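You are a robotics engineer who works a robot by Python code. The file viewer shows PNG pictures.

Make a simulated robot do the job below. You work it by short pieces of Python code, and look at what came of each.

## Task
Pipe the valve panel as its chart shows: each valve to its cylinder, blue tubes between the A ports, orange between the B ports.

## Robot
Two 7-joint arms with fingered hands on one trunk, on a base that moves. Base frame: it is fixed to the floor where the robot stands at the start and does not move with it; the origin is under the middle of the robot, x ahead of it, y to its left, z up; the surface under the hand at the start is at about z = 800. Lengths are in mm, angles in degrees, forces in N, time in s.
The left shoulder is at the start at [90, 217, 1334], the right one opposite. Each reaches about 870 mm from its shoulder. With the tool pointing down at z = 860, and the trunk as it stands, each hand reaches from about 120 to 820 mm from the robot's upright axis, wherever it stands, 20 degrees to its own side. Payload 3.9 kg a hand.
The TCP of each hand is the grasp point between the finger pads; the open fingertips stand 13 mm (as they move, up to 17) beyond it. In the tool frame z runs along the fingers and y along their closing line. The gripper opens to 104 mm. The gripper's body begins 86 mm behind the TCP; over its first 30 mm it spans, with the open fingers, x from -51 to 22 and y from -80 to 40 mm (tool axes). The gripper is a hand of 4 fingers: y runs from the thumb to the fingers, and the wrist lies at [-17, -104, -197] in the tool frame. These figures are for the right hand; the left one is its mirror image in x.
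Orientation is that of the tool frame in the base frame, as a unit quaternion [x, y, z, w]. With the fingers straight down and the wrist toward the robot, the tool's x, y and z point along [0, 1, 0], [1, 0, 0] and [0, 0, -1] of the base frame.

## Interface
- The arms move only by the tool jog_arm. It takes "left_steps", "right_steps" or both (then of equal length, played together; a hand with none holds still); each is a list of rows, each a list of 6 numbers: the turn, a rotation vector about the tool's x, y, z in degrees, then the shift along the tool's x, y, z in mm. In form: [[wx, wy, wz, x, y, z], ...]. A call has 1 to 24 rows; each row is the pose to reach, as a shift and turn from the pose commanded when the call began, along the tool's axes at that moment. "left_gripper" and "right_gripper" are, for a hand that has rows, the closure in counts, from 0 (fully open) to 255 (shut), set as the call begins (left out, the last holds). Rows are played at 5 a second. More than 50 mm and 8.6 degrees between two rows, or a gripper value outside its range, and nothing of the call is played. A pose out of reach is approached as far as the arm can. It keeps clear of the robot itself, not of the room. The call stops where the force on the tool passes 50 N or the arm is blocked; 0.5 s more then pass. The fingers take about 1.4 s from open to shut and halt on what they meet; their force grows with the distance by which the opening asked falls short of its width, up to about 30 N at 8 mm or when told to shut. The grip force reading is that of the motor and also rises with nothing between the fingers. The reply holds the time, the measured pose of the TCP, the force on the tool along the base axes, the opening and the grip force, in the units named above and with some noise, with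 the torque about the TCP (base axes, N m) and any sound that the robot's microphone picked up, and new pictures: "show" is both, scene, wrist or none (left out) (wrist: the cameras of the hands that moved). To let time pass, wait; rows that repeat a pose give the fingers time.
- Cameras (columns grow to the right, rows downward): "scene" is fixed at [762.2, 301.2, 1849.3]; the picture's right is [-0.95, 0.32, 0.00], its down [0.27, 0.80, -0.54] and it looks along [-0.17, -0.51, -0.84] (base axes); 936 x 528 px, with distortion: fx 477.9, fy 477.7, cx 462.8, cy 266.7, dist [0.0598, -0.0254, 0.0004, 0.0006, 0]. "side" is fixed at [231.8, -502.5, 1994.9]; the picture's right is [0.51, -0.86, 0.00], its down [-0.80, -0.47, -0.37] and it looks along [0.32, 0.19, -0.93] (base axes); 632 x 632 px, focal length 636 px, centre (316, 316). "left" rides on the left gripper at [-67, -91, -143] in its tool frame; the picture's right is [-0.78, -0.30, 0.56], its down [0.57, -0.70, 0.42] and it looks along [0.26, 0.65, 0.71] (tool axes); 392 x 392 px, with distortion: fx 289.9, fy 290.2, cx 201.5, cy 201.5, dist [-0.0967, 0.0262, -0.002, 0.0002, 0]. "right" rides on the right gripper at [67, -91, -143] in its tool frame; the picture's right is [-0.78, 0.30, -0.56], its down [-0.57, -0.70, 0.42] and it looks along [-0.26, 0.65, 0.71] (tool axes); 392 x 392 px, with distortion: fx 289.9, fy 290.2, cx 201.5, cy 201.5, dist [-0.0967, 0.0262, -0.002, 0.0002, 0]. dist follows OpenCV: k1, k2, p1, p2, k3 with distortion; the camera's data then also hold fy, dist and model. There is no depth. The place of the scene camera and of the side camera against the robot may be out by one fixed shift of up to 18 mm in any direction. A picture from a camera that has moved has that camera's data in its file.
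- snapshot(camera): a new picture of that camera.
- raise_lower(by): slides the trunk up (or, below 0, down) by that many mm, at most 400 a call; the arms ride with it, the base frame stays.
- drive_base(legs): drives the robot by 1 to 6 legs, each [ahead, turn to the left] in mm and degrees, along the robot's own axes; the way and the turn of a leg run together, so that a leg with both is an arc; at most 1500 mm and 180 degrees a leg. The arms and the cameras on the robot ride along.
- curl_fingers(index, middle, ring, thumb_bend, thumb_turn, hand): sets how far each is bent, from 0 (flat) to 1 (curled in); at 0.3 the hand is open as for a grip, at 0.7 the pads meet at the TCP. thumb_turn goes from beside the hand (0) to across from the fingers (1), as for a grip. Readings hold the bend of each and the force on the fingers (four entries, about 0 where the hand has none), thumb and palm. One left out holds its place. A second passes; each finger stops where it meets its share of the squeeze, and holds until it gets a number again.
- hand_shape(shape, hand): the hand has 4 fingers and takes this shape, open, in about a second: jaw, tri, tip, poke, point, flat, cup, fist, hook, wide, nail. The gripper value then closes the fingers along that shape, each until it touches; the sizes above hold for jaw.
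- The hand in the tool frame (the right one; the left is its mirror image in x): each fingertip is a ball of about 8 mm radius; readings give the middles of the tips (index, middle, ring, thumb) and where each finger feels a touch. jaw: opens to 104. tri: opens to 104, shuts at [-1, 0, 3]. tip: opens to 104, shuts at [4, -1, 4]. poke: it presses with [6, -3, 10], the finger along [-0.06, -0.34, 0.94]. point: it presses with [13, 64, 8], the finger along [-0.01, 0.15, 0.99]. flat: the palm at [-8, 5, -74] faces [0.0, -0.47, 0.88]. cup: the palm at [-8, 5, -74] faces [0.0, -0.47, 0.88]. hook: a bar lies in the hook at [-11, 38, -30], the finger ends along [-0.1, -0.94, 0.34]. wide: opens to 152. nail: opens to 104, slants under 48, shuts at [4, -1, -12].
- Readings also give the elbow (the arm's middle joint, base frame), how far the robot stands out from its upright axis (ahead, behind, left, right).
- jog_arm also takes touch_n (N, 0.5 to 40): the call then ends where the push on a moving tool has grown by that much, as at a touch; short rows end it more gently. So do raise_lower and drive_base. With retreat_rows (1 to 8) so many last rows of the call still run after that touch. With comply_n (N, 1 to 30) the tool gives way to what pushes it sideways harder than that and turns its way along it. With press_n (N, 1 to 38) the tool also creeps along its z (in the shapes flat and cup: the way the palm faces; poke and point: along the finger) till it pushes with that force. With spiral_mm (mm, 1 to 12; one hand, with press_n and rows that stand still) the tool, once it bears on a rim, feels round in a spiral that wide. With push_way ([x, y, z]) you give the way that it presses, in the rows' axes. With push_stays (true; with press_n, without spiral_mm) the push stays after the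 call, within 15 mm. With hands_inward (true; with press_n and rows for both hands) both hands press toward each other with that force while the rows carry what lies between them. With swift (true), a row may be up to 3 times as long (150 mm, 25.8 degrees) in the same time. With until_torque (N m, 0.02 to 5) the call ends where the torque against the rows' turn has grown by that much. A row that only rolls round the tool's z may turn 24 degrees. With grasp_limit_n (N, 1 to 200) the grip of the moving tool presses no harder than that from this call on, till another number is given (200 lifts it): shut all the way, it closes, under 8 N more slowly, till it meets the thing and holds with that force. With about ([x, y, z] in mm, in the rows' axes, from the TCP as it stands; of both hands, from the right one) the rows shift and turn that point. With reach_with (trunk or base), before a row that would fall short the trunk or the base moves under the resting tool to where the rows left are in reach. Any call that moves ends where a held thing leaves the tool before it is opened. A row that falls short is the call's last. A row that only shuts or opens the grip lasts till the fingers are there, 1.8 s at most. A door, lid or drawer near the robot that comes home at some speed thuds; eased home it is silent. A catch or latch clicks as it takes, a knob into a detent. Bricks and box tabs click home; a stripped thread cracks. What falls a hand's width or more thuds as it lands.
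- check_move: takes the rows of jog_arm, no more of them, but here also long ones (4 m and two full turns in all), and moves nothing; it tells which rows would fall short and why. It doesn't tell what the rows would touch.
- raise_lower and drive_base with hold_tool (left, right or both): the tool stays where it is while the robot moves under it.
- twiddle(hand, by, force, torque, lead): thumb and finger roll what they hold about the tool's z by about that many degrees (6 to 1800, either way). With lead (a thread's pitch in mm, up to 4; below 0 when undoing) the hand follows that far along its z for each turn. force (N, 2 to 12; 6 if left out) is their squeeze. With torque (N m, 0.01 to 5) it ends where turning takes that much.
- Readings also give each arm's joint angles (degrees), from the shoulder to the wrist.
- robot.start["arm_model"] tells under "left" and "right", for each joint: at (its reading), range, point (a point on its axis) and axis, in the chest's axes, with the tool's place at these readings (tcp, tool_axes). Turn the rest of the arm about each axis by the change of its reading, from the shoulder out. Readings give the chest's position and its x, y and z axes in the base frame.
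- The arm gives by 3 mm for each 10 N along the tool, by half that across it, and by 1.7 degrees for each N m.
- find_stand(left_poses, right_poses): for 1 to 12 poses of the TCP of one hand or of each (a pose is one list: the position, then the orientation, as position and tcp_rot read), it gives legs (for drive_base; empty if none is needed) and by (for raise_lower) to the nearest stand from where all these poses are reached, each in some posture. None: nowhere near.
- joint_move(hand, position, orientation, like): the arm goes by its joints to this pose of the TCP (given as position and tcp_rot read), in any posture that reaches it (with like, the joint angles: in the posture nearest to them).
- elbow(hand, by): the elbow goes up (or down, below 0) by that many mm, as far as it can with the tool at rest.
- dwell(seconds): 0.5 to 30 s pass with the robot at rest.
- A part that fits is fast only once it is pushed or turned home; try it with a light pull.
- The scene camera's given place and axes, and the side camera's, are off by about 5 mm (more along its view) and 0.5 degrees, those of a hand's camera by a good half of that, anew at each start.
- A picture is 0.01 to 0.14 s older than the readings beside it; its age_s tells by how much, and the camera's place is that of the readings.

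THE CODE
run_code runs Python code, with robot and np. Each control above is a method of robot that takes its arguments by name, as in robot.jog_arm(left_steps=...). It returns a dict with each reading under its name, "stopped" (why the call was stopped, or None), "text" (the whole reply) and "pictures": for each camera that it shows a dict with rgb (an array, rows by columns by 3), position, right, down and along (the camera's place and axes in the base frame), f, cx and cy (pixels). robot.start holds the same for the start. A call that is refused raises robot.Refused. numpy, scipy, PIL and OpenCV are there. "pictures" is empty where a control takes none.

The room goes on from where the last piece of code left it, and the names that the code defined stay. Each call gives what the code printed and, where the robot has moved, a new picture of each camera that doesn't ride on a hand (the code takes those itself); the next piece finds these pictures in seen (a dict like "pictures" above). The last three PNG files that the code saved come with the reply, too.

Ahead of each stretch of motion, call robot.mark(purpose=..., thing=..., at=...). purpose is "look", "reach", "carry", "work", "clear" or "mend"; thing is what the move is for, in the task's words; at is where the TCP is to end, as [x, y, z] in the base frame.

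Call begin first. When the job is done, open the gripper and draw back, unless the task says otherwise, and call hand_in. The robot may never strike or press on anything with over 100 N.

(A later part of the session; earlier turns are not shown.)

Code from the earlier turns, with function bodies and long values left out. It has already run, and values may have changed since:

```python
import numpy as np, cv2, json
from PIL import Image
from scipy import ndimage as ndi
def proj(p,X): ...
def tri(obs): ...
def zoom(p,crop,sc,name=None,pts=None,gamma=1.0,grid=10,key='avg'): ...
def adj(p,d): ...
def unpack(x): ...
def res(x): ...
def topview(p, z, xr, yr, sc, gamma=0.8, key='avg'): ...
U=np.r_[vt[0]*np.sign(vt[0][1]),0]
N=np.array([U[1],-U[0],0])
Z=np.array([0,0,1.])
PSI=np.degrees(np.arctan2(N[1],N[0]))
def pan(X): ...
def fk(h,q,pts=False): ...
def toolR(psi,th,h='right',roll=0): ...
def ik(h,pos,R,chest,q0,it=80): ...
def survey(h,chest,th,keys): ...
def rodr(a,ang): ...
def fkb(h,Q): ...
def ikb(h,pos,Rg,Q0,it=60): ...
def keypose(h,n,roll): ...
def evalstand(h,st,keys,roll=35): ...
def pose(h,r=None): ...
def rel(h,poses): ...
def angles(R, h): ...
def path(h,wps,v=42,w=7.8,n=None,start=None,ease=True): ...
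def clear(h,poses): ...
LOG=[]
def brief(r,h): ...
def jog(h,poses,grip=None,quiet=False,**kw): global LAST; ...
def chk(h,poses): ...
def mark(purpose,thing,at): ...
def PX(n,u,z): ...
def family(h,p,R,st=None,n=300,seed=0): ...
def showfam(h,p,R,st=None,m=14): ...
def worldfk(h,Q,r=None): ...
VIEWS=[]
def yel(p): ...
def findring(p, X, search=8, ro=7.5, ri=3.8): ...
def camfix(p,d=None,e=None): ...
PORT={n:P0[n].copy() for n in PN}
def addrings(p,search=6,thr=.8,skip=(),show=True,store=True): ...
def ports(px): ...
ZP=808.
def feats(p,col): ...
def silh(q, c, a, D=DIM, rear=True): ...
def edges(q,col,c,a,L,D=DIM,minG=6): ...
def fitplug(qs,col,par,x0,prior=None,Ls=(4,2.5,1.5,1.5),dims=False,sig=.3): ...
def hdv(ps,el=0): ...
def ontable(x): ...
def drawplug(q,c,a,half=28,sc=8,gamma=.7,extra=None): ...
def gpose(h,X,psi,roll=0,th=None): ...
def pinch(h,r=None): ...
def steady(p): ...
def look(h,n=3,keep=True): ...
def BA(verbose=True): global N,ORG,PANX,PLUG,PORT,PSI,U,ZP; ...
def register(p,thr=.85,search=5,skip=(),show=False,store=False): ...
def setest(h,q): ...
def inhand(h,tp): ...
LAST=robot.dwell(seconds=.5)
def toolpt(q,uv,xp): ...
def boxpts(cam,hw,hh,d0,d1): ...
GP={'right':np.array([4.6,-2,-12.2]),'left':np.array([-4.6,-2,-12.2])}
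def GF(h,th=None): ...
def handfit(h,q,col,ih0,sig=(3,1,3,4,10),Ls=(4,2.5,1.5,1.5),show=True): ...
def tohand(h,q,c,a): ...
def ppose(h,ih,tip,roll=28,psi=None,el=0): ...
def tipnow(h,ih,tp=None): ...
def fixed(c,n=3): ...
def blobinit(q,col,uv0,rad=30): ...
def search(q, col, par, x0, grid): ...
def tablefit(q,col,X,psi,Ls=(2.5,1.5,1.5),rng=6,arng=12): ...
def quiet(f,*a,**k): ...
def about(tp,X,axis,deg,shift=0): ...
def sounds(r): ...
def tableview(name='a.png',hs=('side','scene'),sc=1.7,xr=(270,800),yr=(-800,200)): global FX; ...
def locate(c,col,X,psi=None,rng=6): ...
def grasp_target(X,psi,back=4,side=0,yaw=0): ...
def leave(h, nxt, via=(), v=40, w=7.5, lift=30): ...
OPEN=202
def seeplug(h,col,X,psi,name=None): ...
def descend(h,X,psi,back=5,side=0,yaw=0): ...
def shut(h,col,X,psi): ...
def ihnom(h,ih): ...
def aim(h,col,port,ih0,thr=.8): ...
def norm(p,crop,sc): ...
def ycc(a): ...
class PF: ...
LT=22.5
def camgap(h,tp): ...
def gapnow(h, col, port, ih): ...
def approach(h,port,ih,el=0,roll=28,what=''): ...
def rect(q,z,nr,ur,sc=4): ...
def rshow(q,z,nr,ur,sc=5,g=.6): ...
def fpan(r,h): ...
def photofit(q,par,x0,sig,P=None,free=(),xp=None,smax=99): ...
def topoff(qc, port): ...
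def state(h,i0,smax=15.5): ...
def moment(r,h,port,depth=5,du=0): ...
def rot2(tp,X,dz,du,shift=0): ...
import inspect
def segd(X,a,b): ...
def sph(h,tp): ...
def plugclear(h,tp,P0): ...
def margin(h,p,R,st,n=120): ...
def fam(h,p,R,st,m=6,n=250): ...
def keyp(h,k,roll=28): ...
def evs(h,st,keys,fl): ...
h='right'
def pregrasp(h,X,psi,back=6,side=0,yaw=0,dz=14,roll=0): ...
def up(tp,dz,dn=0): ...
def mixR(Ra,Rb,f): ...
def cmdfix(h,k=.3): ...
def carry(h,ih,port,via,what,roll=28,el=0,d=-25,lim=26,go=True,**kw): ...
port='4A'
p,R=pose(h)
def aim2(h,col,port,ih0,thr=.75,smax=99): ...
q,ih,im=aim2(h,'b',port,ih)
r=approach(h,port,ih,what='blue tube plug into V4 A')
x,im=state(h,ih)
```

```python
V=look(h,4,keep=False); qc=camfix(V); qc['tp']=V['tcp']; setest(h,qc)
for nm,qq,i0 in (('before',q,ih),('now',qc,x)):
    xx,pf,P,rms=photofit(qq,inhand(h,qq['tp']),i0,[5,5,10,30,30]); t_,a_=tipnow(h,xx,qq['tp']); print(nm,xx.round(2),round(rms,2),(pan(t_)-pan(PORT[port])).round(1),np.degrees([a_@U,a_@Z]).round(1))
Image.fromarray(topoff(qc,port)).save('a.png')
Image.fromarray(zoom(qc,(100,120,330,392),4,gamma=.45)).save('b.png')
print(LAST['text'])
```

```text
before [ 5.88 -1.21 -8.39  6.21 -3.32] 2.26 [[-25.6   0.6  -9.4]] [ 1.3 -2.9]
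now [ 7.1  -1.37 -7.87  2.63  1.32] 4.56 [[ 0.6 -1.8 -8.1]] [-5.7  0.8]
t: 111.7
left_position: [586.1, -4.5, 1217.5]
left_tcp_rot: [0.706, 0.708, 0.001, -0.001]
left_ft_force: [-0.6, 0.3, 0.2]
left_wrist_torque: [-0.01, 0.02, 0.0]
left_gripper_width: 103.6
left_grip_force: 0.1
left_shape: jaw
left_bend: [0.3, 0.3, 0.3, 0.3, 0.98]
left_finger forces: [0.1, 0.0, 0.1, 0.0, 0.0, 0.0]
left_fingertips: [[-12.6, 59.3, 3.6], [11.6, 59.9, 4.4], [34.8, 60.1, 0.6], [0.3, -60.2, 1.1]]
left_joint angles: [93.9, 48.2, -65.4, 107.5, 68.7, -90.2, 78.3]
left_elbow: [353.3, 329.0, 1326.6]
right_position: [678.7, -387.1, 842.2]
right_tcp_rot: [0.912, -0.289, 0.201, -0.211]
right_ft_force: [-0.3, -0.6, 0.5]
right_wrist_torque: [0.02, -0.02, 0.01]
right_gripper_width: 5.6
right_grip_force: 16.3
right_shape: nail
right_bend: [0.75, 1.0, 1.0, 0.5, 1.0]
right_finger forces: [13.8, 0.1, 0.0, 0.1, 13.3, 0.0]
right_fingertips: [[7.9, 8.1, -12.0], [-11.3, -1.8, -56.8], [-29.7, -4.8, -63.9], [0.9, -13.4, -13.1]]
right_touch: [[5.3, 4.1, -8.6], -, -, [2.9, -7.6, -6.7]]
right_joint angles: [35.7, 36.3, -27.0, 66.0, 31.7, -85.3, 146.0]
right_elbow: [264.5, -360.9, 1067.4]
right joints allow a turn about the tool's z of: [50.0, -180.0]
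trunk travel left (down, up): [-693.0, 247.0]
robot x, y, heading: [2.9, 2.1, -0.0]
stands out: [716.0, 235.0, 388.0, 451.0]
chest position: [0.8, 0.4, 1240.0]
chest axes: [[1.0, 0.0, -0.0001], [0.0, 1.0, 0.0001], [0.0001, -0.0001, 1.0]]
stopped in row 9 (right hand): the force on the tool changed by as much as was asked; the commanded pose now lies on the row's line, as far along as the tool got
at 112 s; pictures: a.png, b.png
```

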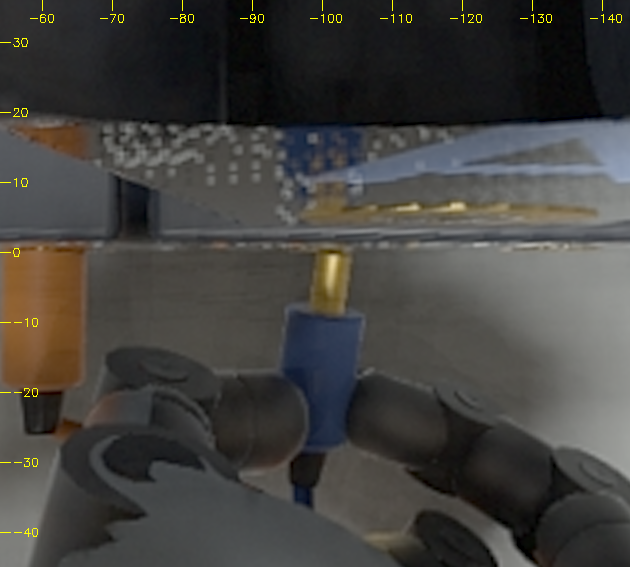

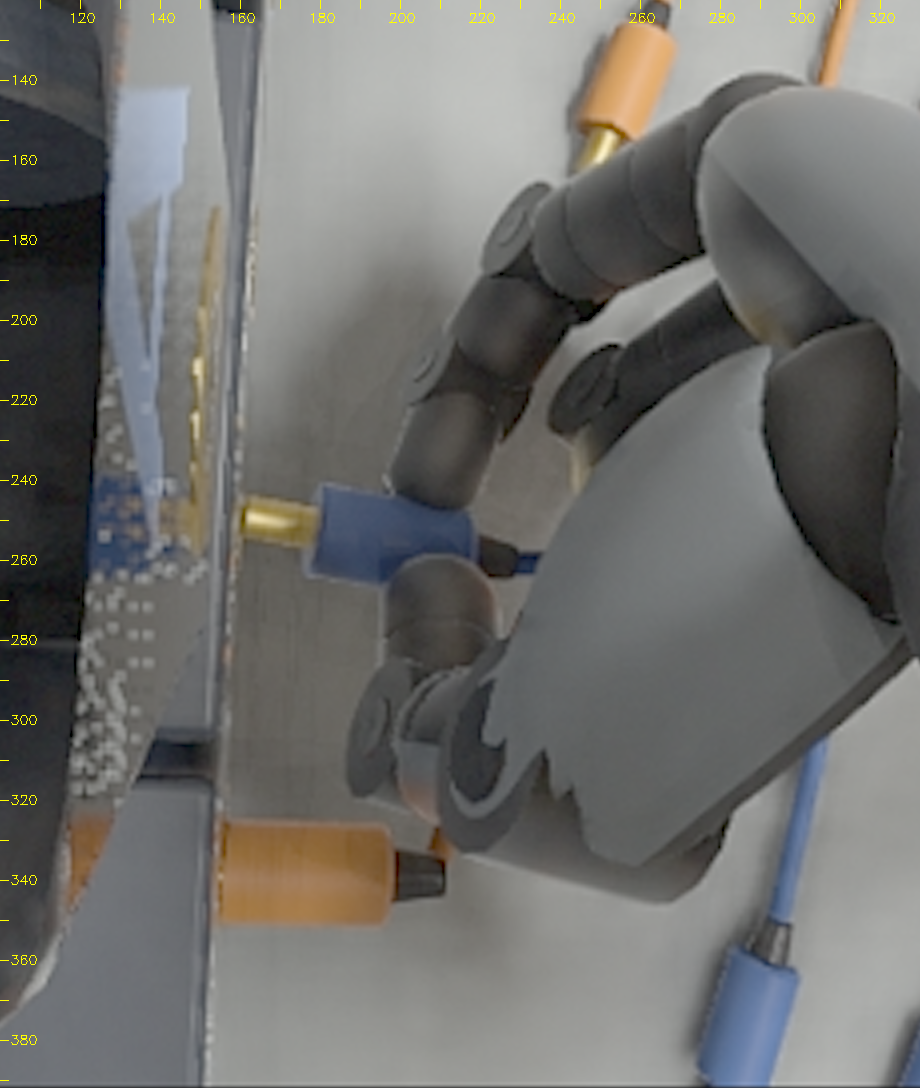

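```python
Vt=VIEWS[-2]; qt=camfix(Vt); qt['tp']=Vt['tcp']
Vp=VIEWS[-3]; qp=camfix(Vp); qp['tp']=Vp['tcp']
for nm,qq,i0 in (('table',qt,np.array([5.87,3.07,-.45,6.5,0])),('before',q,ih),('now',qc,x)):
    for smax in (99,):
        for sm in (5.5,):
            xx,pf,P,rms=photofit(qq,inhand(h,qq['tp']),i0,[5,5,10,30,30],smax=smax); print(nm,xx.round(2),round(rms,2))
ims=[norm(qq,(150,222,240,292),6) for qq in (qt,q,qc)]
Image.fromarray(np.hstack(ims)).save('a.png')
for l in LOG[-4:]: print(l['right_fingertips'][0],l['right_fingertips'][3],l['right_touch'],l['right_finger forces'],l['right_grip_force'],l['right_bend'])
for l in LOG:
    if l.get('right_shape')=='nail' and l['right_finger forces'][0]>8: print(l['t'],l['right_fingertips'][0],l['right_fingertips'][3],l['right_touch'][0],l['right_touch'][3],l['right_finger forces'][0],l['right_finger forces'][4],l['right_grip_force'])
```

```text
table [ 6.04  4.96  3.27  6.98 -1.32] 4.71
before [ 5.88 -1.21 -8.39  6.21 -3.32] 2.26
now [ 7.1  -1.37 -7.87  2.63  1.32] 4.56
[8.9, 18.3, -12.0] [-0.1, -20.0, -12.9] [None, None, None, [-4.8, -13.2, -5.7]] [0.1, 0.0, 0.0, 0.0, 1.4, 0.0] 0.1 [0.72, 0.93, 0.95, 0.5, 1.0]
[7.9, 8.1, -12.0] [-0.8, -14.7, -14.2] [[6.0, 4.5, -11.2], None, None, [-0.4, -8.5, -8.8]] [13.9, 0.1, 0.0, 0.0, 17.2, 0.0] 16.2 [0.75, 1.0, 1.0, 0.5, 1.0]
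[7.9, 8.1, -12.0] [-1.1, -13.0, -14.6] [[5.3, 4.3, -10.5], None, None, [0.5, -8.4, -9.9]] [24.3, 0.1, 0.1, 0.0, 24.9, 0.1] 14.7 [0.75, 1.0, 1.0, 0.5, 1.0]
[7.9, 8.1, -12.0] [0.9, -13.4, -13.1] [[5.3, 4.1, -8.6], None, None, [2.9, -7.6, -6.7]] [13.8, 0.1, 0.0, 0.1, 13.3, 0.0] 16.3 [0.75, 1.0, 1.0, 0.5, 1.0]
36.6 [7.4, 8.6, -12.0] [-0.7, -13.5, -15.0] [7.1, 3.7, -12.1] [-0.5, -8.8, -11.1] 13.6 17.2 15.4
39.7 [7.5, 7.9, -12.1] [-0.2, -14.2, -14.5] [7.0, 4.5, -11.0] [0.4, -7.8, -13.4] 10.3 10.3 11.5
42.5 [7.5, 7.9, -12.1] [-0.2, -14.2, -14.5] [6.7, 2.8, -10.4] [1.5, -8.1, -13.2] 17.1 16.5 19.9
45.1 [8.3, 8.2, -13.4] [-0.9, -12.1, -14.3] [5.8, 3.8, -11.7] [0.9, -7.2, -12.7] 24.5 23.7 26.4
46.0 [8.3, 8.4, -12.2] [-0.9, -12.1, -14.3] [6.3, 5.1, -11.2] [1.5, -7.3, -14.4] 26.6 22.9 25.7
47.2 [8.3, 8.4, -12.2] [0.1, -12.6, -14.2] [8.2, 4.0, -10.7] [1.1, -8.3, -12.8] 28.1 25.4 26.2
49.7 [7.6, 8.6, -12.7] [-2.9, -11.9, -14.5] [7.6, 3.7, -12.2] [0.3, -7.2, -15.3] 23.6 22.8 26.3
50.6 [7.6, 8.6, -12.7] [-1.9, -12.2, -15.4] [7.0, 3.7, -11.4] [-0.2, -7.5, -13.9] 24.2 22.8 25.6
60.2 [8.0, 7.9, -13.3] [-0.1, -14.4, -14.7] [5.4, 4.1, -11.3] [0.9, -8.4, -8.9] 14.3 17.8 16.1
62.0 [7.9, 8.4, -12.3] [-1.6, -13.6, -13.0] [5.6, 2.2, -11.6] [2.7, -8.2, -10.7] 11.4 12.0 11.6
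65.1 [7.9, 8.4, -12.3] [-1.6, -13.6, -13.0] [4.4, 3.2, -9.5] [1.7, -7.6, -11.3] 17.8 17.1 18.5
66.3 [8.2, 7.6, -10.3] [-2.7, -12.3, -14.5] [4.8, 3.6, -9.1] [-0.4, -6.5, -11.0] 24.3 23.0 26.1
67.6 [8.2, 7.6, -10.3] [-2.7, -12.3, -14.5] [4.7, 4.6, -10.2] [-0.1, -7.1, -9.4] 25.0 25.9 26.2
70.1 [8.2, 7.6, -10.3] [-6.3, -10.5, -15.4] [4.8, 3.5, -10.4] [-2.8, -4.7, -11.8] 27.8 29.6 25.9
70.8 [8.2, 7.6, -10.3] [-6.3, -10.5, -15.4] [4.6, 4.8, -10.4] [-2.4, -6.3, -11.5] 29.1 29.9 26.3
76.3 [8.6, 6.8, -11.6] [0.3, -14.6, -13.8] [6.2, 4.4, -10.7] [0.2, -9.5, -12.6] 22.7 22.2 25.6
79.3 [9.0, 7.5, -11.8] [-3.8, -12.1, -15.4] [5.8, 3.9, -12.0] [-2.4, -6.8, -15.2] 26.7 26.3 25.5
80.4 [9.0, 7.5, -11.8] [-5.9, -10.8, -16.0] [6.1, 4.0, -13.0] [-2.3, -6.6, -15.2] 27.2 24.5 25.9
81.5 [9.0, 7.5, -11.8] [-5.9, -10.8, -16.0] [5.7, 4.7, -12.0] [-1.5, -5.4, -16.0] 27.0 25.1 25.7
84.3 [8.3, 7.2, -13.0] [-6.1, -11.2, -15.9] [5.8, 3.3, -13.0] [-4.0, -6.2, -15.5] 27.1 27.9 26.3
85.0 [8.3, 7.2, -13.0] [-6.1, -11.2, -15.9] [5.7, 2.9, -13.5] [-2.8, -7.2, -16.1] 27.8 26.1 25.8
89.9 [8.2, 8.4, -11.3] [-0.7, -13.5, -14.6] [6.1, 2.8, -12.1] [2.6, -8.9, -13.1] 20.2 19.0 30.1
91.7 [8.2, 8.4, -11.3] [-2.1, -12.5, -13.7] [6.0, 4.3, -12.0] [0.1, -7.7, -14.1] 30.3 24.9 30.0
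93.7 [8.2, 8.4, -11.3] [-3.2, -12.4, -14.1] [6.1, 5.0, -12.1] [-0.5, -7.0, -14.0] 31.8 25.0 30.4
94.5 [8.2, 8.4, -11.3] [-2.0, -11.5, -13.8] [6.3, 3.6, -12.8] [-0.5, -7.4, -14.0] 31.8 26.1 29.6
95.3 [8.2, 8.4, -11.3] [-2.0, -11.5, -13.8] [6.1, 4.0, -12.4] [0.3, -6.4, -14.0] 31.3 27.1 30.5
104.5 [7.9, 8.1, -12.0] [-0.8, -14.7, -14.2] [6.0, 4.5, -11.2] [-0.4, -8.5, -8.8] 13.9 17.2 16.2
108.4 [7.9, 8.1, -12.0] [-1.1, -13.0, -14.6] [5.3, 4.3, -10.5] [0.5, -8.4, -9.9] 24.3 24.9 14.7
111.7 [7.9, 8.1, -12.0] [0.9, -13.4, -13.1] [5.3, 4.1, -8.6] [2.9, -7.6, -6.7] 13.8 13.3 16.3
at 112 s; pictures: a.png
```

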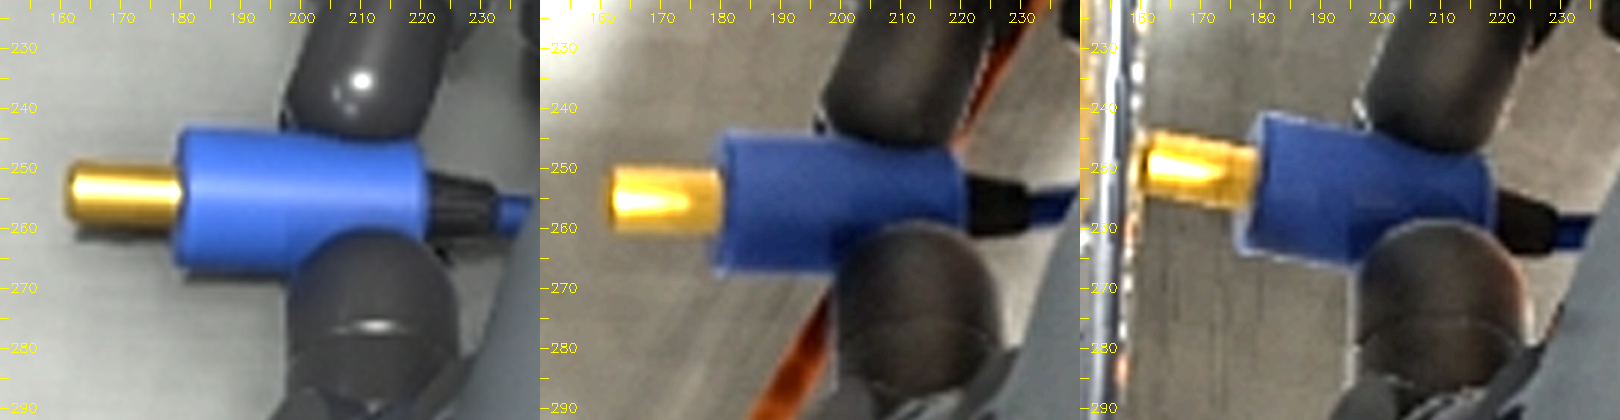

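```python
s=fixed('scene',12); u0=proj(s,PORT['4A'])[0]
pts=np.array([PORT[k]-d*N for k in('4A','3B') for d in (0,10.7,23.6)]+[PORT['4A']-5*Z])
im=zoom(s,(int(u0[0])-15,int(u0[1])-20,int(u0[0])+30,int(u0[1])+25),20,gamma=.5,pts=proj(s,pts))
Image.fromarray(im).save('a.png'); print(proj(s,pts))
```

```text
[[391.52059908 249.27505338]
 [395.78117689 248.6855903 ]
 [400.90624587 247.97624134]
 [393.30464324 265.13201654]
 [397.65475673 264.51443786]
 [402.88728573 263.77149081]
 [391.76781193 250.398917  ]]
at 112 s; pictures: a.png
```

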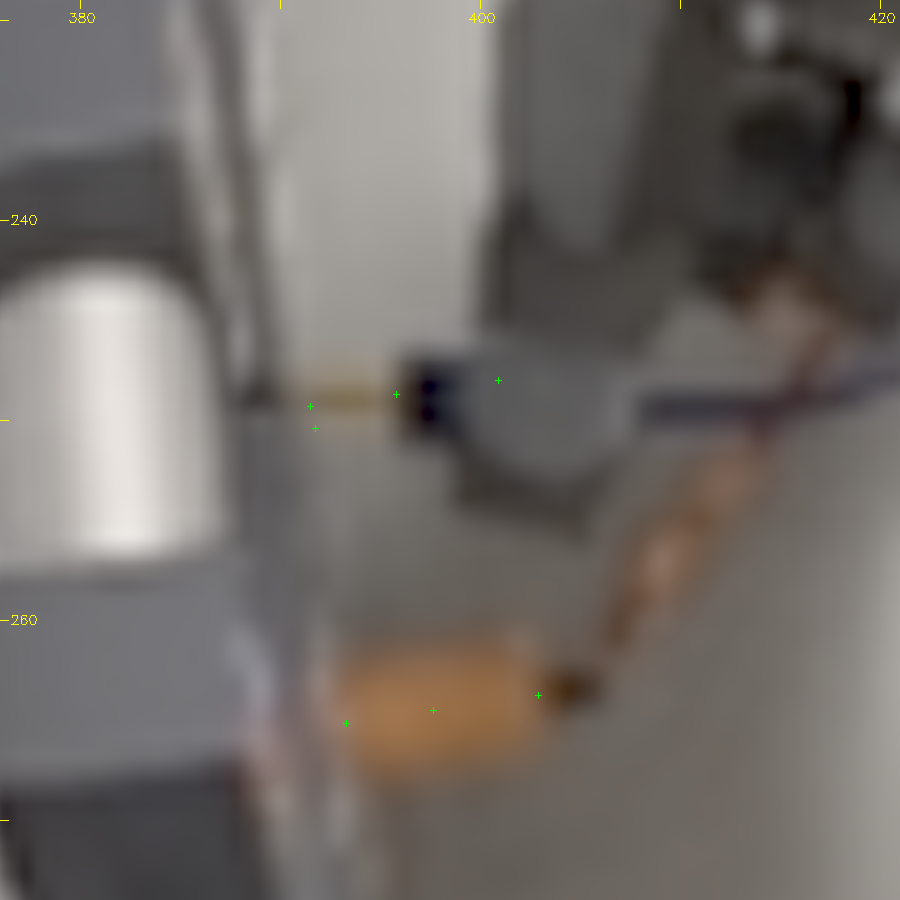

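```python
def sprof(s,port,ns,ts=np.arange(-14,14.1,.5)):
    # colour profiles across the port's axis, as seen by a fixed camera; t in mm along U at the port's height
    X=np.array([[PORT[port]+n*N+t*U for t in ts] for n in ns]); uv=proj(s,X.reshape(-1,3)).reshape(len(ns),len(ts),2)
    return ts,np.stack([ndi.map_coordinates(s['avg'][...,c],[uv[...,1]-PO,uv[...,0]-PO],order=3) for c in range(3)],-1)
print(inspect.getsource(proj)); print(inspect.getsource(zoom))
PO=0
import matplotlib
```

```text
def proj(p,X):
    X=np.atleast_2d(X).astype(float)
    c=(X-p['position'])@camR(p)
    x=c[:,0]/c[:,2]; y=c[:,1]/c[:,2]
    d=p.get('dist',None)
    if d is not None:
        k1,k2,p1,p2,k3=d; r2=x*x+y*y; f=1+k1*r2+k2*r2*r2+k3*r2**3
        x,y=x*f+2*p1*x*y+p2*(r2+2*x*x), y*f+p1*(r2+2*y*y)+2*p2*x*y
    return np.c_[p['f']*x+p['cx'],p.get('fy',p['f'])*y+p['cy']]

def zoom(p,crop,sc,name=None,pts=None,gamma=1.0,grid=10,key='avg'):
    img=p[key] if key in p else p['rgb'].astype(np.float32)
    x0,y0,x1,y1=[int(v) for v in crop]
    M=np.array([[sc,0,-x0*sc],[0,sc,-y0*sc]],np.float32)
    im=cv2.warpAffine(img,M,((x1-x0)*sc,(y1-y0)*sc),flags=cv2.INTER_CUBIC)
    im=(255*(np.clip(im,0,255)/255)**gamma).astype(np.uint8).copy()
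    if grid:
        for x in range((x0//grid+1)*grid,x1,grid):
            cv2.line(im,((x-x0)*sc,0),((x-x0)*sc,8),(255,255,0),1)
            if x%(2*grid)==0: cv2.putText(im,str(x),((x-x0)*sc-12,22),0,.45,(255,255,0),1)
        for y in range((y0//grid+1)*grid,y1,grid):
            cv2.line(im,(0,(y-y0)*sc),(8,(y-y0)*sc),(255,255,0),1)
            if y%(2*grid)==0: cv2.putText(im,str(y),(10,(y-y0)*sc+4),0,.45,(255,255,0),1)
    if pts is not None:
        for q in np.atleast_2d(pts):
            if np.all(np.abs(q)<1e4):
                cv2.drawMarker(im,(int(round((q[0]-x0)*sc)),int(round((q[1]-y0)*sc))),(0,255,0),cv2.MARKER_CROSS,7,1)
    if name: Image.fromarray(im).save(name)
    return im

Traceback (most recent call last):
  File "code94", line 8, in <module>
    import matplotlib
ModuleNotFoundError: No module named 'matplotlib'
at 112 s; pictures: none, as the robot has not moved
```

```python
def scen(s,port,col,ns):
    ts,I=sprof(s,port,ns); S=I.sum(-1)+30
    y={'p':(I[...,0]+I[...,1]-2*I[...,2]),'o':(I[...,0]-I[...,2]),'b':(I[...,2]-I[...,0])}[col]
    out=[]
    for r_ in y:
        b=np.interp(ts,[ts[2],ts[-3]],[r_[:5].mean(),r_[-5:].mean()]); v=r_-b; wv=np.maximum(v-.35*v.max(),0); out.append((round(float(wv@ts/wv.sum()),1),int(v.max())))
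    return out
def zfac(s,port):
    P=PORT[port]; a=proj(s,[P,P+U,P+Z,P+N]); J=np.c_[a[1]-a[0],a[3]-a[0]]; return np.linalg.solve(J,a[2]-a[0])
print('u,n per mm of z',zfac(s,'4A'))
print('3B body',scen(s,'3B','o',[-4,-8,-12,-16,-20]))
print('KB body',scen(s,'KB','o',[-4,-8,-12,-16,-20]))
print('4A pin',scen(s,'4A','p',[-1,-3,-5,-7,-9]))
print('4A body',scen(s,'4A','b',[-11,-13,-15,-17]))
ts,I=sprof(s,'4A',[-3,-5,-7,-13,-15]); print(I.mean(-1)[:,::2].round().astype(int))
xx=x; c_,a_=inhand(h,qc['tp'])(xx)
for n_ in (22.5,17,11.8,0): print(n_,(pan(c_+n_*a_)-pan(PORT[port])).round(1))
```

```text
u,n per mm of z [-0.70777076  0.05978141]
3B body [(-0.2, 58), (0.0, 60), (-0.0, 57), (0.0, 54), (-0.0, 47)]
KB body [(-0.4, 81), (-0.3, 93), (-0.1, 96), (0.0, 100), (0.2, 99)]
4A pin [(-1.5, 27), (-1.1, 36), (-0.8, 41), (-0.5, 38), (-0.5, 27)]
4A body [(9.5, 0), (2.7, 3), (1.0, 8), (0.8, 10)]
[[90 89 88 88 87 85 83 81 79 77 74 66 57 48 46 51 59 65 66 64 62 60 60 59 59 58 58 57 57]
 [90 89 88 88 87 86 84 82 80 78 75 68 59 50 46 49 56 62 65 64 61 60 58 58 58 57 57 57 56]
 [91 90 89 88 87 86 86 85 83 81 78 72 64 55 50 50 55 62 65 65 63 61 60 59 58 58 58 57 56]
 [88 88 88 87 85 81 74 62 48 35 25 17 13  9  7  6  5  5  5  7 10 16 23 31 38 43 46 47 47]
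 [86 86 86 86 84 80 73 61 47 31 19 10  5  3  3  3  4  3  3  3  6 10 16 23 30 35 38 39 39]]
22.5 [[ 0.5 -2.1  0.4]]
17 [[-5.  -1.5  0.1]]
11.8 [[-10.2  -1.   -0.1]]
0 [[-21.9   0.2  -0.7]]
at 112 s; pictures: none, as the robot has not moved
```

```python
def contacts(h,r=None):
    r=r or LAST; T=r.get(h+'_touch'); F=GF(h)
    if not T: return None
    return [None if t is None else (F.T@(np.array(t)-GP[h])).round(1) for t in (T[0],T[3])]
for l in LOG:
    if l.get('right_shape')=='nail' and (30<l['t']<43 or 55<l['t']<66 or l['t']>99):
        p_,R_=pose('right',l); F_=R_@GF('right')
        print(l['t'],'pinch z',round(pinch('right',l)[2]-ZP,1),'pitch/roll',np.degrees([F_[2,0],F_[2,1]]).round(1),'F',l.get('right_mean force',l['right_ft_force']),'w',l['right_gripper_width'],'c',contacts('right',l),l['right_finger forces'],l['right_grip_force'])
```

```text
30.9 pinch z 6.2 pitch/roll [0.3 0. ] F [0.7, 0.8, 0.2] w 6.2 c [array([ 0.4, -6.2, -6.9]), array([ 1.6,  7.5, -5.6])] [2.7, 0.0, 0.1, 0.0, 3.2, 0.0] 4.5
32.4 pinch z 6.0 pitch/roll [0.3 0. ] F [0.12, 0.03, 0.16] w 21.6 c None [0.0, 0.0, 0.0, 0.0, 0.0, 0.1] 0.1
34.2 pinch z 1.1 pitch/roll [0.3 0. ] F [0.0, -0.7, 1.5] w 21.6 c [None, array([-3.5, 11.8, -9.2])] [0.0, 0.0, 0.0, 0.0, 1.7, 0.1] 0.1
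36.6 pinch z -0.4 pitch/roll [0.4 0.1] F [0.31, 0.13, 3.37] w 7.5 c [array([ 1.1, -6.1,  0.6]), array([-2.7,  7.7, -2.7])] [13.6, 0.0, 0.1, 0.1, 17.2, 0.0] 15.4
37.9 pinch z 36.9 pitch/roll [ 0.3 -0. ] F [0.1, 0.1, -1.3] w 7.2 c [array([ 1.4, -6.5, -0.5]), array([-1.4,  7.8, -0.3])] [7.1, 0.0, 0.1, 0.1, 7.1, 0.0] 7.4
39.7 pinch z 166.3 pitch/roll [-0.1 27.2] F [-0.8, 0.6, -0.2] w 7.2 c [array([ 1.3, -6.9, -0.5]), array([-3. ,  6.6, -0.3])] [10.3, 0.0, 0.0, 0.0, 10.3, 0.0] 11.5
42.5 pinch z 166.0 pitch/roll [-0.7 26.7] F [-1.0, -1.4, -2.2] w 7.2 c [array([ 1.6, -5.2, -1.1]), array([-1.9,  6.6, -0. ])] [17.1, 0.0, 0.1, 0.1, 16.5, 0.1] 19.9
55.6 pinch z 11.3 pitch/roll [-0.1  0.3] F [-0.6, 0.0, -0.7] w 23.3 c None [0.0, 0.1, 0.0, 0.0, 0.1, 0.1] 0.1
57.9 pinch z 0.9 pitch/roll [-0.2 -0.1] F [1.0, -0.1, 2.2] w 22.7 c [None, array([-2.4, 11.7, -9.2])] [0.0, 0.1, 0.0, 0.0, 1.9, 0.0] 0.1
60.2 pinch z 1.1 pitch/roll [-0.2 -0.1] F [0.3, 0.05, 3.45] w 7.8 c [array([-0.2, -6.2, -0.9]), array([-0.6,  6.9, -4.1])] [14.3, 0.0, 0.0, 0.0, 17.8, 0.1] 16.1
62.0 pinch z 45.1 pitch/roll [-0.8 26.8] F [-0.8, -0.2, 1.5] w 5.6 c [array([ 0.3, -4.3, -0.4]), array([ 0.2,  6.4, -1.8])] [11.4, 0.1, 0.1, 0.0, 12.0, 0.1] 11.6
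65.1 pinch z 45.0 pitch/roll [-1.6 26.7] F [0.1, -1.3, 0.9] w 4.1 c [array([-0.1, -5.1, -2.9]), array([-1.1,  6.1, -1.7])] [17.8, 0.0, 0.1, 0.1, 17.1, 0.0] 18.5
100.0 pinch z 14.3 pitch/roll [-0.1 -0.3] F [-0.8, -0.1, 1.0] w 23.2 c None [0.0, 0.1, 0.0, 0.1, 0.1, 0.1] 0.0
102.2 pinch z 0.2 pitch/roll [-0.1  0.2] F [0.3, -0.6, 1.2] w 23.0 c [None, array([-3.3, 12.7, -9.1])] [0.1, 0.0, 0.0, 0.0, 1.4, 0.0] 0.1
104.5 pinch z 0.3 pitch/roll [0.  0.1] F [-0.8, 0.46, 3.56] w 7.7 c [array([ 0.3, -6.7, -0.7]), array([-1.7,  7.3, -4.8])] [13.9, 0.1, 0.0, 0.0, 17.2, 0.0] 16.2
108.4 pinch z 46.6 pitch/roll [-3.  27.1] F [-0.6, -0.9, -0.4] w 4.8 c [array([ 0. , -6.4, -1.6]), array([-1.4,  7. , -3.4])] [24.3, 0.1, 0.1, 0.0, 24.9, 0.1] 14.7
111.7 pinch z 46.1 pitch/roll [-1.6 26.5] F [-0.3, -0.6, 0.5] w 5.6 c [array([ 0.9, -6.2, -3.4]), array([ 1.9,  5.7, -5.4])] [13.8, 0.1, 0.0, 0.1, 13.3, 0.0] 16.3
at 112 s; pictures: none, as the robot has not moved
```

```python
def upest(h):
    c=contacts(h); return float((c[0][2]+c[1][2])/2)
i0=x.copy(); i0[2]=upest(h); i0[1]-=1.7
for smax in (15.5,20,99):
    xx,pf,P,rms=photofit(qc,inhand(h,qc['tp']),i0,[5,5,.05,30,30],smax=smax); t_,a_=tipnow(h,xx,qc['tp']); print(smax,xx.round(2),round(rms,2),(pan(t_)-pan(PORT[port])).round(1),np.degrees([a_@U,a_@Z]).round(1))
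# sideways error of the hand view, from the seated orange plug
c3=PORT['3B']-11.8*N
par=lambda v:(c3+v[0]*N+v[1]*U,N)
ts=np.arange(-12,12.1,.25)
X_=np.array([[PORT['3B']+n*N+t*U for t in ts] for n in (-8,-14,-20)]); uv=proj(qc,X_.reshape(-1,3)).reshape(3,-1,2)
I=np.stack([ndi.map_coordinates(qc['avg'][...,c],[uv[...,1],uv[...,0]],order=3) for c in range(3)],-1); y=(I[...,0]-I[...,2])/(I.sum(-1)+20)
for r_ in y:
    v=np.clip((r_-r_[[0,-1]].mean())/(r_.max()*.8-r_[[0,-1]].mean()),0,1); print('3B plug seen at du',round(v@ts/v.sum(),2),'width',round(v.sum()*.25,1))
```

```text
15.5 [ 7.02  0.7  -4.4   3.49  6.79] 2.03 [[ 0.5 -2.3 -2. ]] [-7.5  6.1]
20 [ 6.99  0.79 -4.4   3.21  6.62] 3.86 [[ 0.5 -2.3 -2. ]] [-7.6  5.8]
99 [ 6.94  0.2  -4.4   2.64  0.13] 4.6 [[ 0.6 -1.8 -4.7]] [-5.2 -0.2]
3B plug seen at du 0.58 width 15.0
3B plug seen at du 0.66 width 15.0
3B plug seen at du 0.89 width 15.0
at 112 s; pictures: none, as the robot has not moved
```

```python
ih=np.array([7.0,.7,-4.4,3.4,6.5])
LAST[h+'_position']=LAST[h+'_position']-.7*U
tp=pose(h); t_,a_=tipnow(h,ih); P0=PORT[port]
def at_tip(h,ih,tip,R):
    c,a=inhand(h,(np.zeros(3),R))(ih); return tip-(c+LT*a),R
R1=rot2(tp,t_,6.5,2.5)[1]; c,a=inhand(h,(np.zeros(3),R1))(ih); print(np.degrees([a@U,a@Z]))
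w=[at_tip(h,ih,t_-2*N+.4*(P0-t_),mixR(tp[1],R1,.4)),at_tip(h,ih,P0-2*N,R1)]+[at_tip(h,ih,P0+d*N,R1) for d in (-.8,.6,2,3.4,4.8,6.2,7.5)]
print(camgap(h,w[-1]))
mark('mend','blue tube plug into V4 A',w[-2][0])
r=jog(h,w,touch_n=3.5); moment(r,h,port); print(contacts(h))
ih[2]=upest(h)
x,im=state(h,ih); Image.fromarray(im).save('a.png')
```

```text
[-0.94523249  3.2761463 ]
('cam n max', np.float64(24.1), 'z', np.float64(1027.0), np.float64(1058.0), 'u', np.float64(-98.0))
t=113.9 stop=stopped in row 9 (right hand): the force on the tool changed by as much as was asked; the commanded pose now lies on the row's line, as far along as the tool got right pos=[ 680.5 -387.9  846.6] pan=[-26.  -97.1 846.6] F=[1.2, -0.9, -3.0] T=[0.02, 0.07, -0.03] w=4.6 gf=21.8 ff=[19.3, 0.1, 0.0, 0.1, 17.8, 0.0]
   tips [8.1, 8.8, -10.6] [-0.1, -13.6, -13.2] q [37.5, 37.0, -27.1, 63.8, 34.6, -85.4, 138.0] chest z 1240.0
   extra {'right_touch': [[6.3, 4.2, -6.7], None, None, [3.7, -8.2, -7.2]], "right joints allow a turn about the tool's z of": [30.0, -170.0], 'stopped in row 9 (right hand)': "the force on the tool changed by as much as was asked; the commanded pose now lies on the row's line, as far along as the tool got"}
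   F n,u,z [ 1.3 -0.7 -3. ] moment about tip n,u,z [ -3. -32. -11.] []
[array([ 2.5, -6.6, -4.7]), array([ 2.5,  6.1, -4.5])]
   fit [ 5.92  0.8  -4.6   4.53  6.8 ] 0.3 axis [-0.6  4.1] [[ 2.5 -0.6 -0. ]] 19.9
at 114 s; pictures: scene, side, a.png
```

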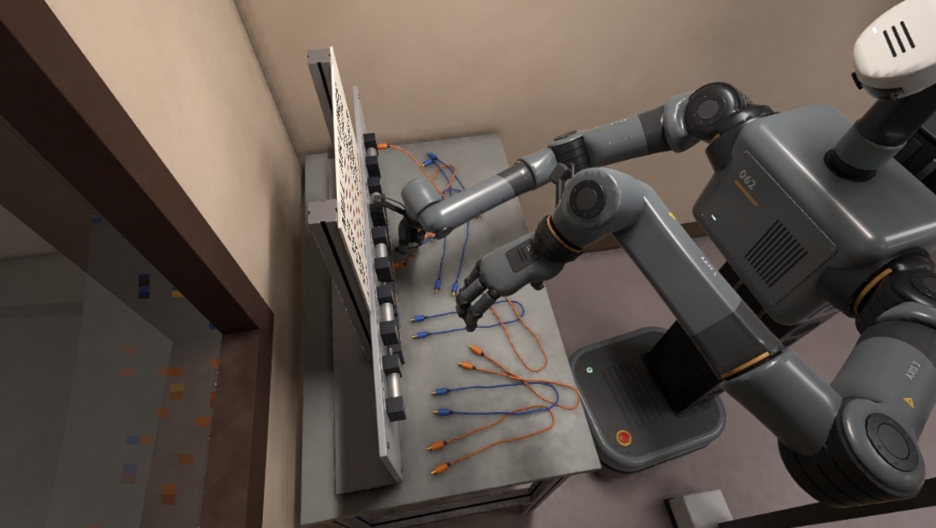

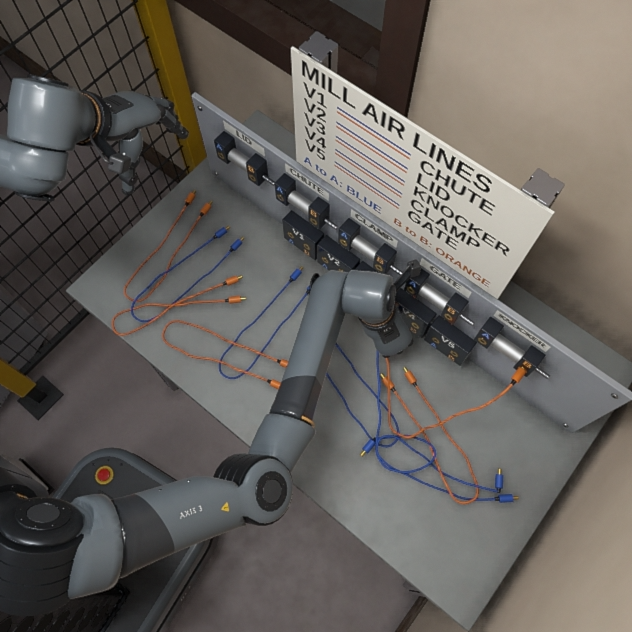

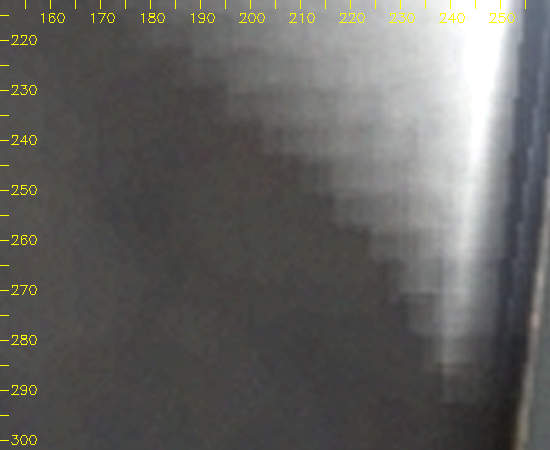

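```python
def sview(port,s=None,half=(12,28),hh=14,sc=16):
    s=s or fixed('scene',10); u0=proj(s,PORT[port])[0]
    pts=np.array([PORT[port]-d*N for d in (0,5.7,10.7,23.6)])
    return s,zoom(s,(int(u0[0])-half[0],int(u0[1])-hh,int(u0[0])+half[1],int(u0[1])+hh),sc,gamma=.5,pts=proj(s,pts))
s,im=sview(port); Image.fromarray(im).save('a.png')
ts,I=sprof(s,'4A',np.arange(2,-20,-1.),ts=np.array([-1.,0,1])); print(np.c_[np.arange(2,-20,-1.),I.mean(1).round()].astype(int).T)
print('4A pin',scen(s,'4A','p',[-1,-3,-5]))
ts,I=sprof(s,'4A',[-3,-8,-10,-12]); print(I.mean(-1)[:,::2].round().astype(int))
t_,a_=tipnow(h,ih); print(pan(t_)-pan(PORT[port]))
```

```text
[[  2   1   0  -1  -2  -3  -4  -5  -6  -7  -8  -9 -10 -11 -12 -13 -14 -15 -16 -17 -18 -19]
 [ 45  51  52  50  48  47  46  44  40  34  26  18  13  10   8   7   7   9  12  17  21  25]
 [ 39  44  44  41  39  37  36  35  33  27  21  15  11   9   8   8   8  10  12  16  21  24]
 [ 33  36  34  30  27  25  25  25  25  22  19  16  15  15  15  15  15  16  18  20  23  26]]
4A pin [(0.5, 20), (0.8, 23), (1.0, 18)]
[[57 54 52 51 50 50 51 51 51 51 49 47 43 39 36 35 34 34 33 32 31 29 28 28 28 29 30 31 32]
 [61 59 58 57 56 53 49 43 38 33 30 28 25 23 22 21 20 19 19 18 17 18 21 24 27 30 32 33 33]
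 [62 62 61 60 59 55 49 40 31 24 19 16 15 14 13 12 11 11 10  9  9 11 14 19 25 29 31 33 34]
 [61 61 61 61 60 57 51 42 32 23 17 14 13 11 10  9  8  7  6  6  7  9 13 19 24 28 31 32 33]]
[[ 3.56968755 -1.06352935 -0.43800837]]
at 114 s; pictures: a.png
```

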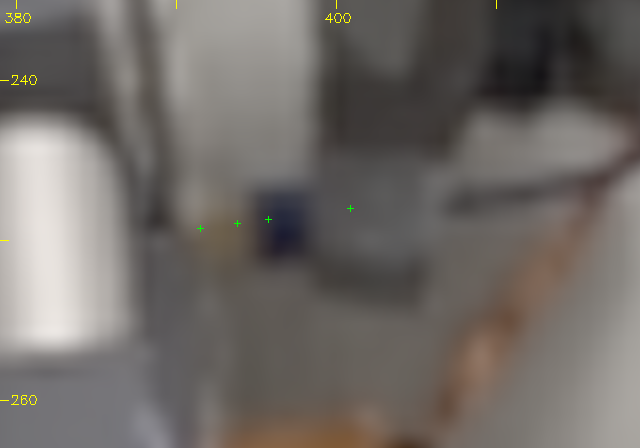

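```python
p,R=pose(h)
mark('work','blue tube plug into V4 A',p+3*N)
w=[(p+s_*N-dz*Z+du*U,R) for s_,dz,du in ((.8,.5,0),(1.8,.8,.1),(2.8,.8,.3),(3.8,.7,.5),(4.8,.5,.8))]
r=jog(h,w,touch_n=7); moment(r,h,port); print(contacts(h),camgap(h,pose(h)))
def sdepth(s,port):
    ns=np.arange(1,-18,-.5); ts,I=sprof(s,port,ns,ts=np.array([-1.,0,1])); I=I.mean(1); print('   n ',ns[::2].astype(int)); print('   R ',I[::2,0].round().astype(int)); print('   G ',I[::2,1].round().astype(int))
s,im=sview(port); Image.fromarray(im).save('a.png'); sdepth(s,port)
ts,I=sprof(s,'4A',[-8,-10,-12]); print(I.mean(-1)[:,::2].round().astype(int))
t_,a_=tipnow(h,ih); print(pan(t_)-pan(PORT[port]))
```

```text
t=115.2 stop=None right pos=[ 682.3 -387.3  846.7] pan=[-24.3 -96.2 846.7] F=[-3.8, 0.4, -0.9] T=[0.01, -0.01, -0.04] w=4.5 gf=25.9 ff=[23.8, 0.1, 0.1, 0.0, 21.2, 0.0]
   tips [7.7, 8.8, -12.0] [-0.1, -13.6, -13.2] q [38.4, 36.6, -27.4, 62.3, 34.6, -85.0, 137.7] chest z 1240.5
   extra {'right_touch': [[5.1, 4.4, -5.6], None, None, [3.5, -7.3, -6.5]], "right joints allow a turn about the tool's z of": [30.0, -170.0]}
   F n,u,z [-3.8 -0.2 -0.9] moment about tip n,u,z [  7.  -2. -24.] []
[array([ 1.9, -6.6, -6.2]), array([ 2.5,  5.2, -5.3])] ('cam n max', np.float64(21.4), 'z', np.float64(1028.0), np.float64(1059.0), 'u', np.float64(-100.0))
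   n  [  1   0  -1  -2  -3  -4  -5  -6  -7  -8  -9 -10 -11 -12 -13 -14 -15 -16 -17]
   R  [49 43 33 27 23 22 20 17 14 11  9  7  6  6  7  9 13 18 22]
   G  [45 37 28 21 18 17 16 15 13 11  9  8  8  8  9 11 15 19 23]
[[60 59 59 58 57 54 48 40 32 27 23 20 18 15 13 12 11 10 10 10 11 13 17 22 26 29 31 32 32]
 [60 59 59 59 58 55 49 40 31 23 17 14 12 11 11 11 10  9  9  8  9 11 15 21 25 29 31 32 33]
 [60 60 59 59 58 55 50 42 33 24 18 14 12 11 11 10  9  8  8  9 10 13 17 22 26 29 30 30 30]]
[[ 5.06395892 -0.14243876  0.65813863]]
at 115 s; pictures: scene, side, a.png
```

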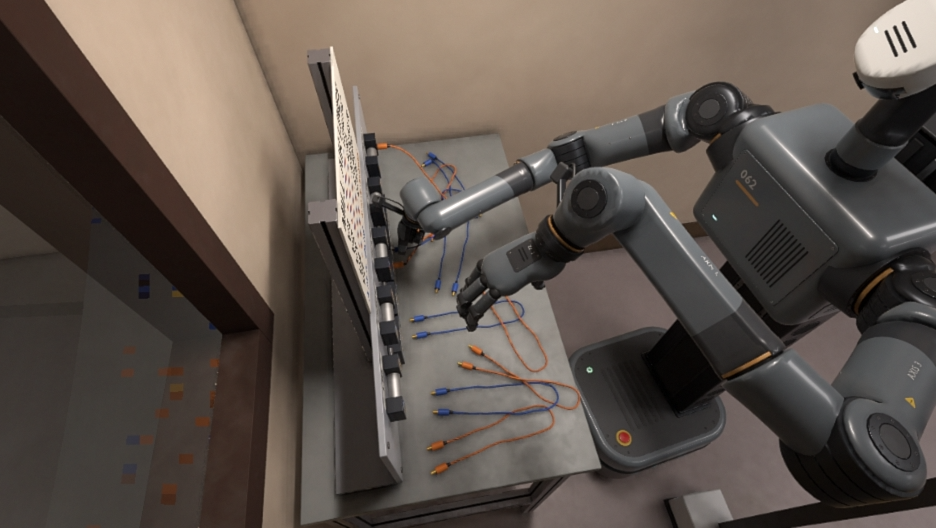

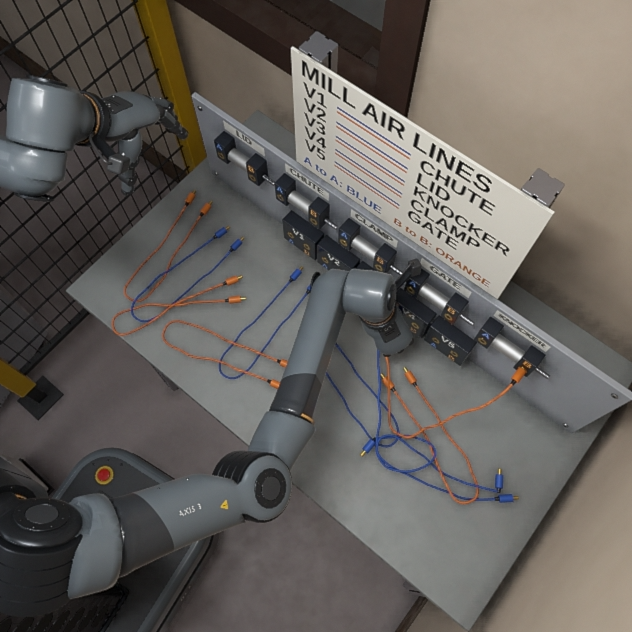

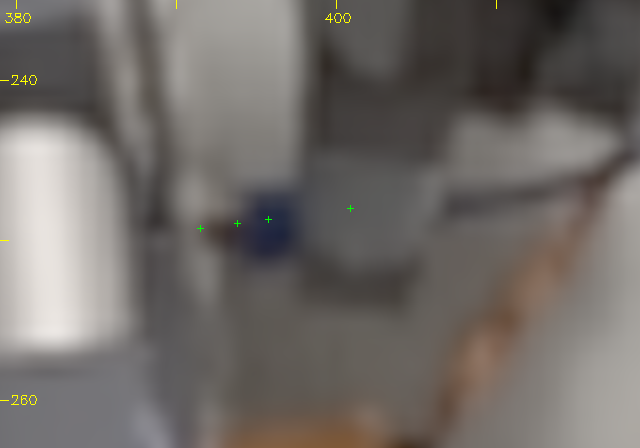

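```python
p,R=pose(h); ihn=np.array([6,1.5,.5,6,-2.])
tgt=ppose(h,ihn,PORT[port]+4.7*N,28,PSI,5); print(camgap(h,tgt),clear(h,[tgt]),(pan(tgt[0])-pan(p)).round(1))
cmdfix(h)
mark('mend','deeper grip on the blue plug at V4 A',tgt[0])
r=jog(h,[(p,R),(p,R),(p,R),(.5*(p+tgt[0]),mixR(R,tgt[1],.5)),tgt],grip=OPEN)
V=look(h,3,keep=False); qc=camfix(V); qc['tp']=V['tcp']
s,im=sview(port); sdepth(s,port)
ts,I=sprof(s,'4A',[-8,-10,-12]); print(I.mean(-1)[:,::2].round().astype(int))
Image.fromarray(im).save('b.png'); Image.fromarray(norm(qc,(130,190,270,350),5)).save('a.png')
```

```text
('cam n max', np.float64(-6.3), 'z', np.float64(1025.0), np.float64(1054.0), 'u', np.float64(-101.0)) ('table', (np.float64(32.0), 0, 1), 'panel', (np.float64(13.3), 0, 5)) [[ 2.6  1.7 -6.9]]
t=116.7 stop=None right pos=[ 687.3 -386.   840.7] pan=[-19.6 -94.2 840.7] F=[0.1, -0.2, 1.1] T=[-0.01, 0.01, 0.0] w=21.8 gf=0.2 ff=[0.0, 0.1, 0.0, 0.0, 0.1, 0.0]
   tips [8.3, 18.1, -10.1] [0.1, -18.5, -12.6] q [32.7, 36.4, -26.5, 68.5, 28.2, -79.3, 146.6] chest z 1239.9
   extra {"right joints allow a turn about the tool's z of": [50.0, -170.0]}
   n  [  1   0  -1  -2  -3  -4  -5  -6  -7  -8  -9 -10 -11 -12 -13 -14 -15 -16 -17]
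   R  [ 86 101 115 125 130 126 114  95  71  46  26  14   8   6   9  14  21  27  29]
   G  [ 74  88 100 109 113 110 100  82  61  39  22  11   7   6   9  15  21  27  30]
[[92 92 92 92 90 86 78 67 55 44 36 32 33 38 41 39 31 22 16 14 15 20 27 36 44 50 55 58 60]
 [91 91 91 92 91 87 78 65 50 36 25 17 13 13 13 12 10  7  5  5  7 13 22 33 43 51 57 61 63]
 [90 91 91 91 90 86 78 66 51 36 25 17 12  9  8  8  7  6  6  7 10 15 21 28 34 38 40 40 41]]
at 118 s; pictures: scene, side, b.png, a.png
```

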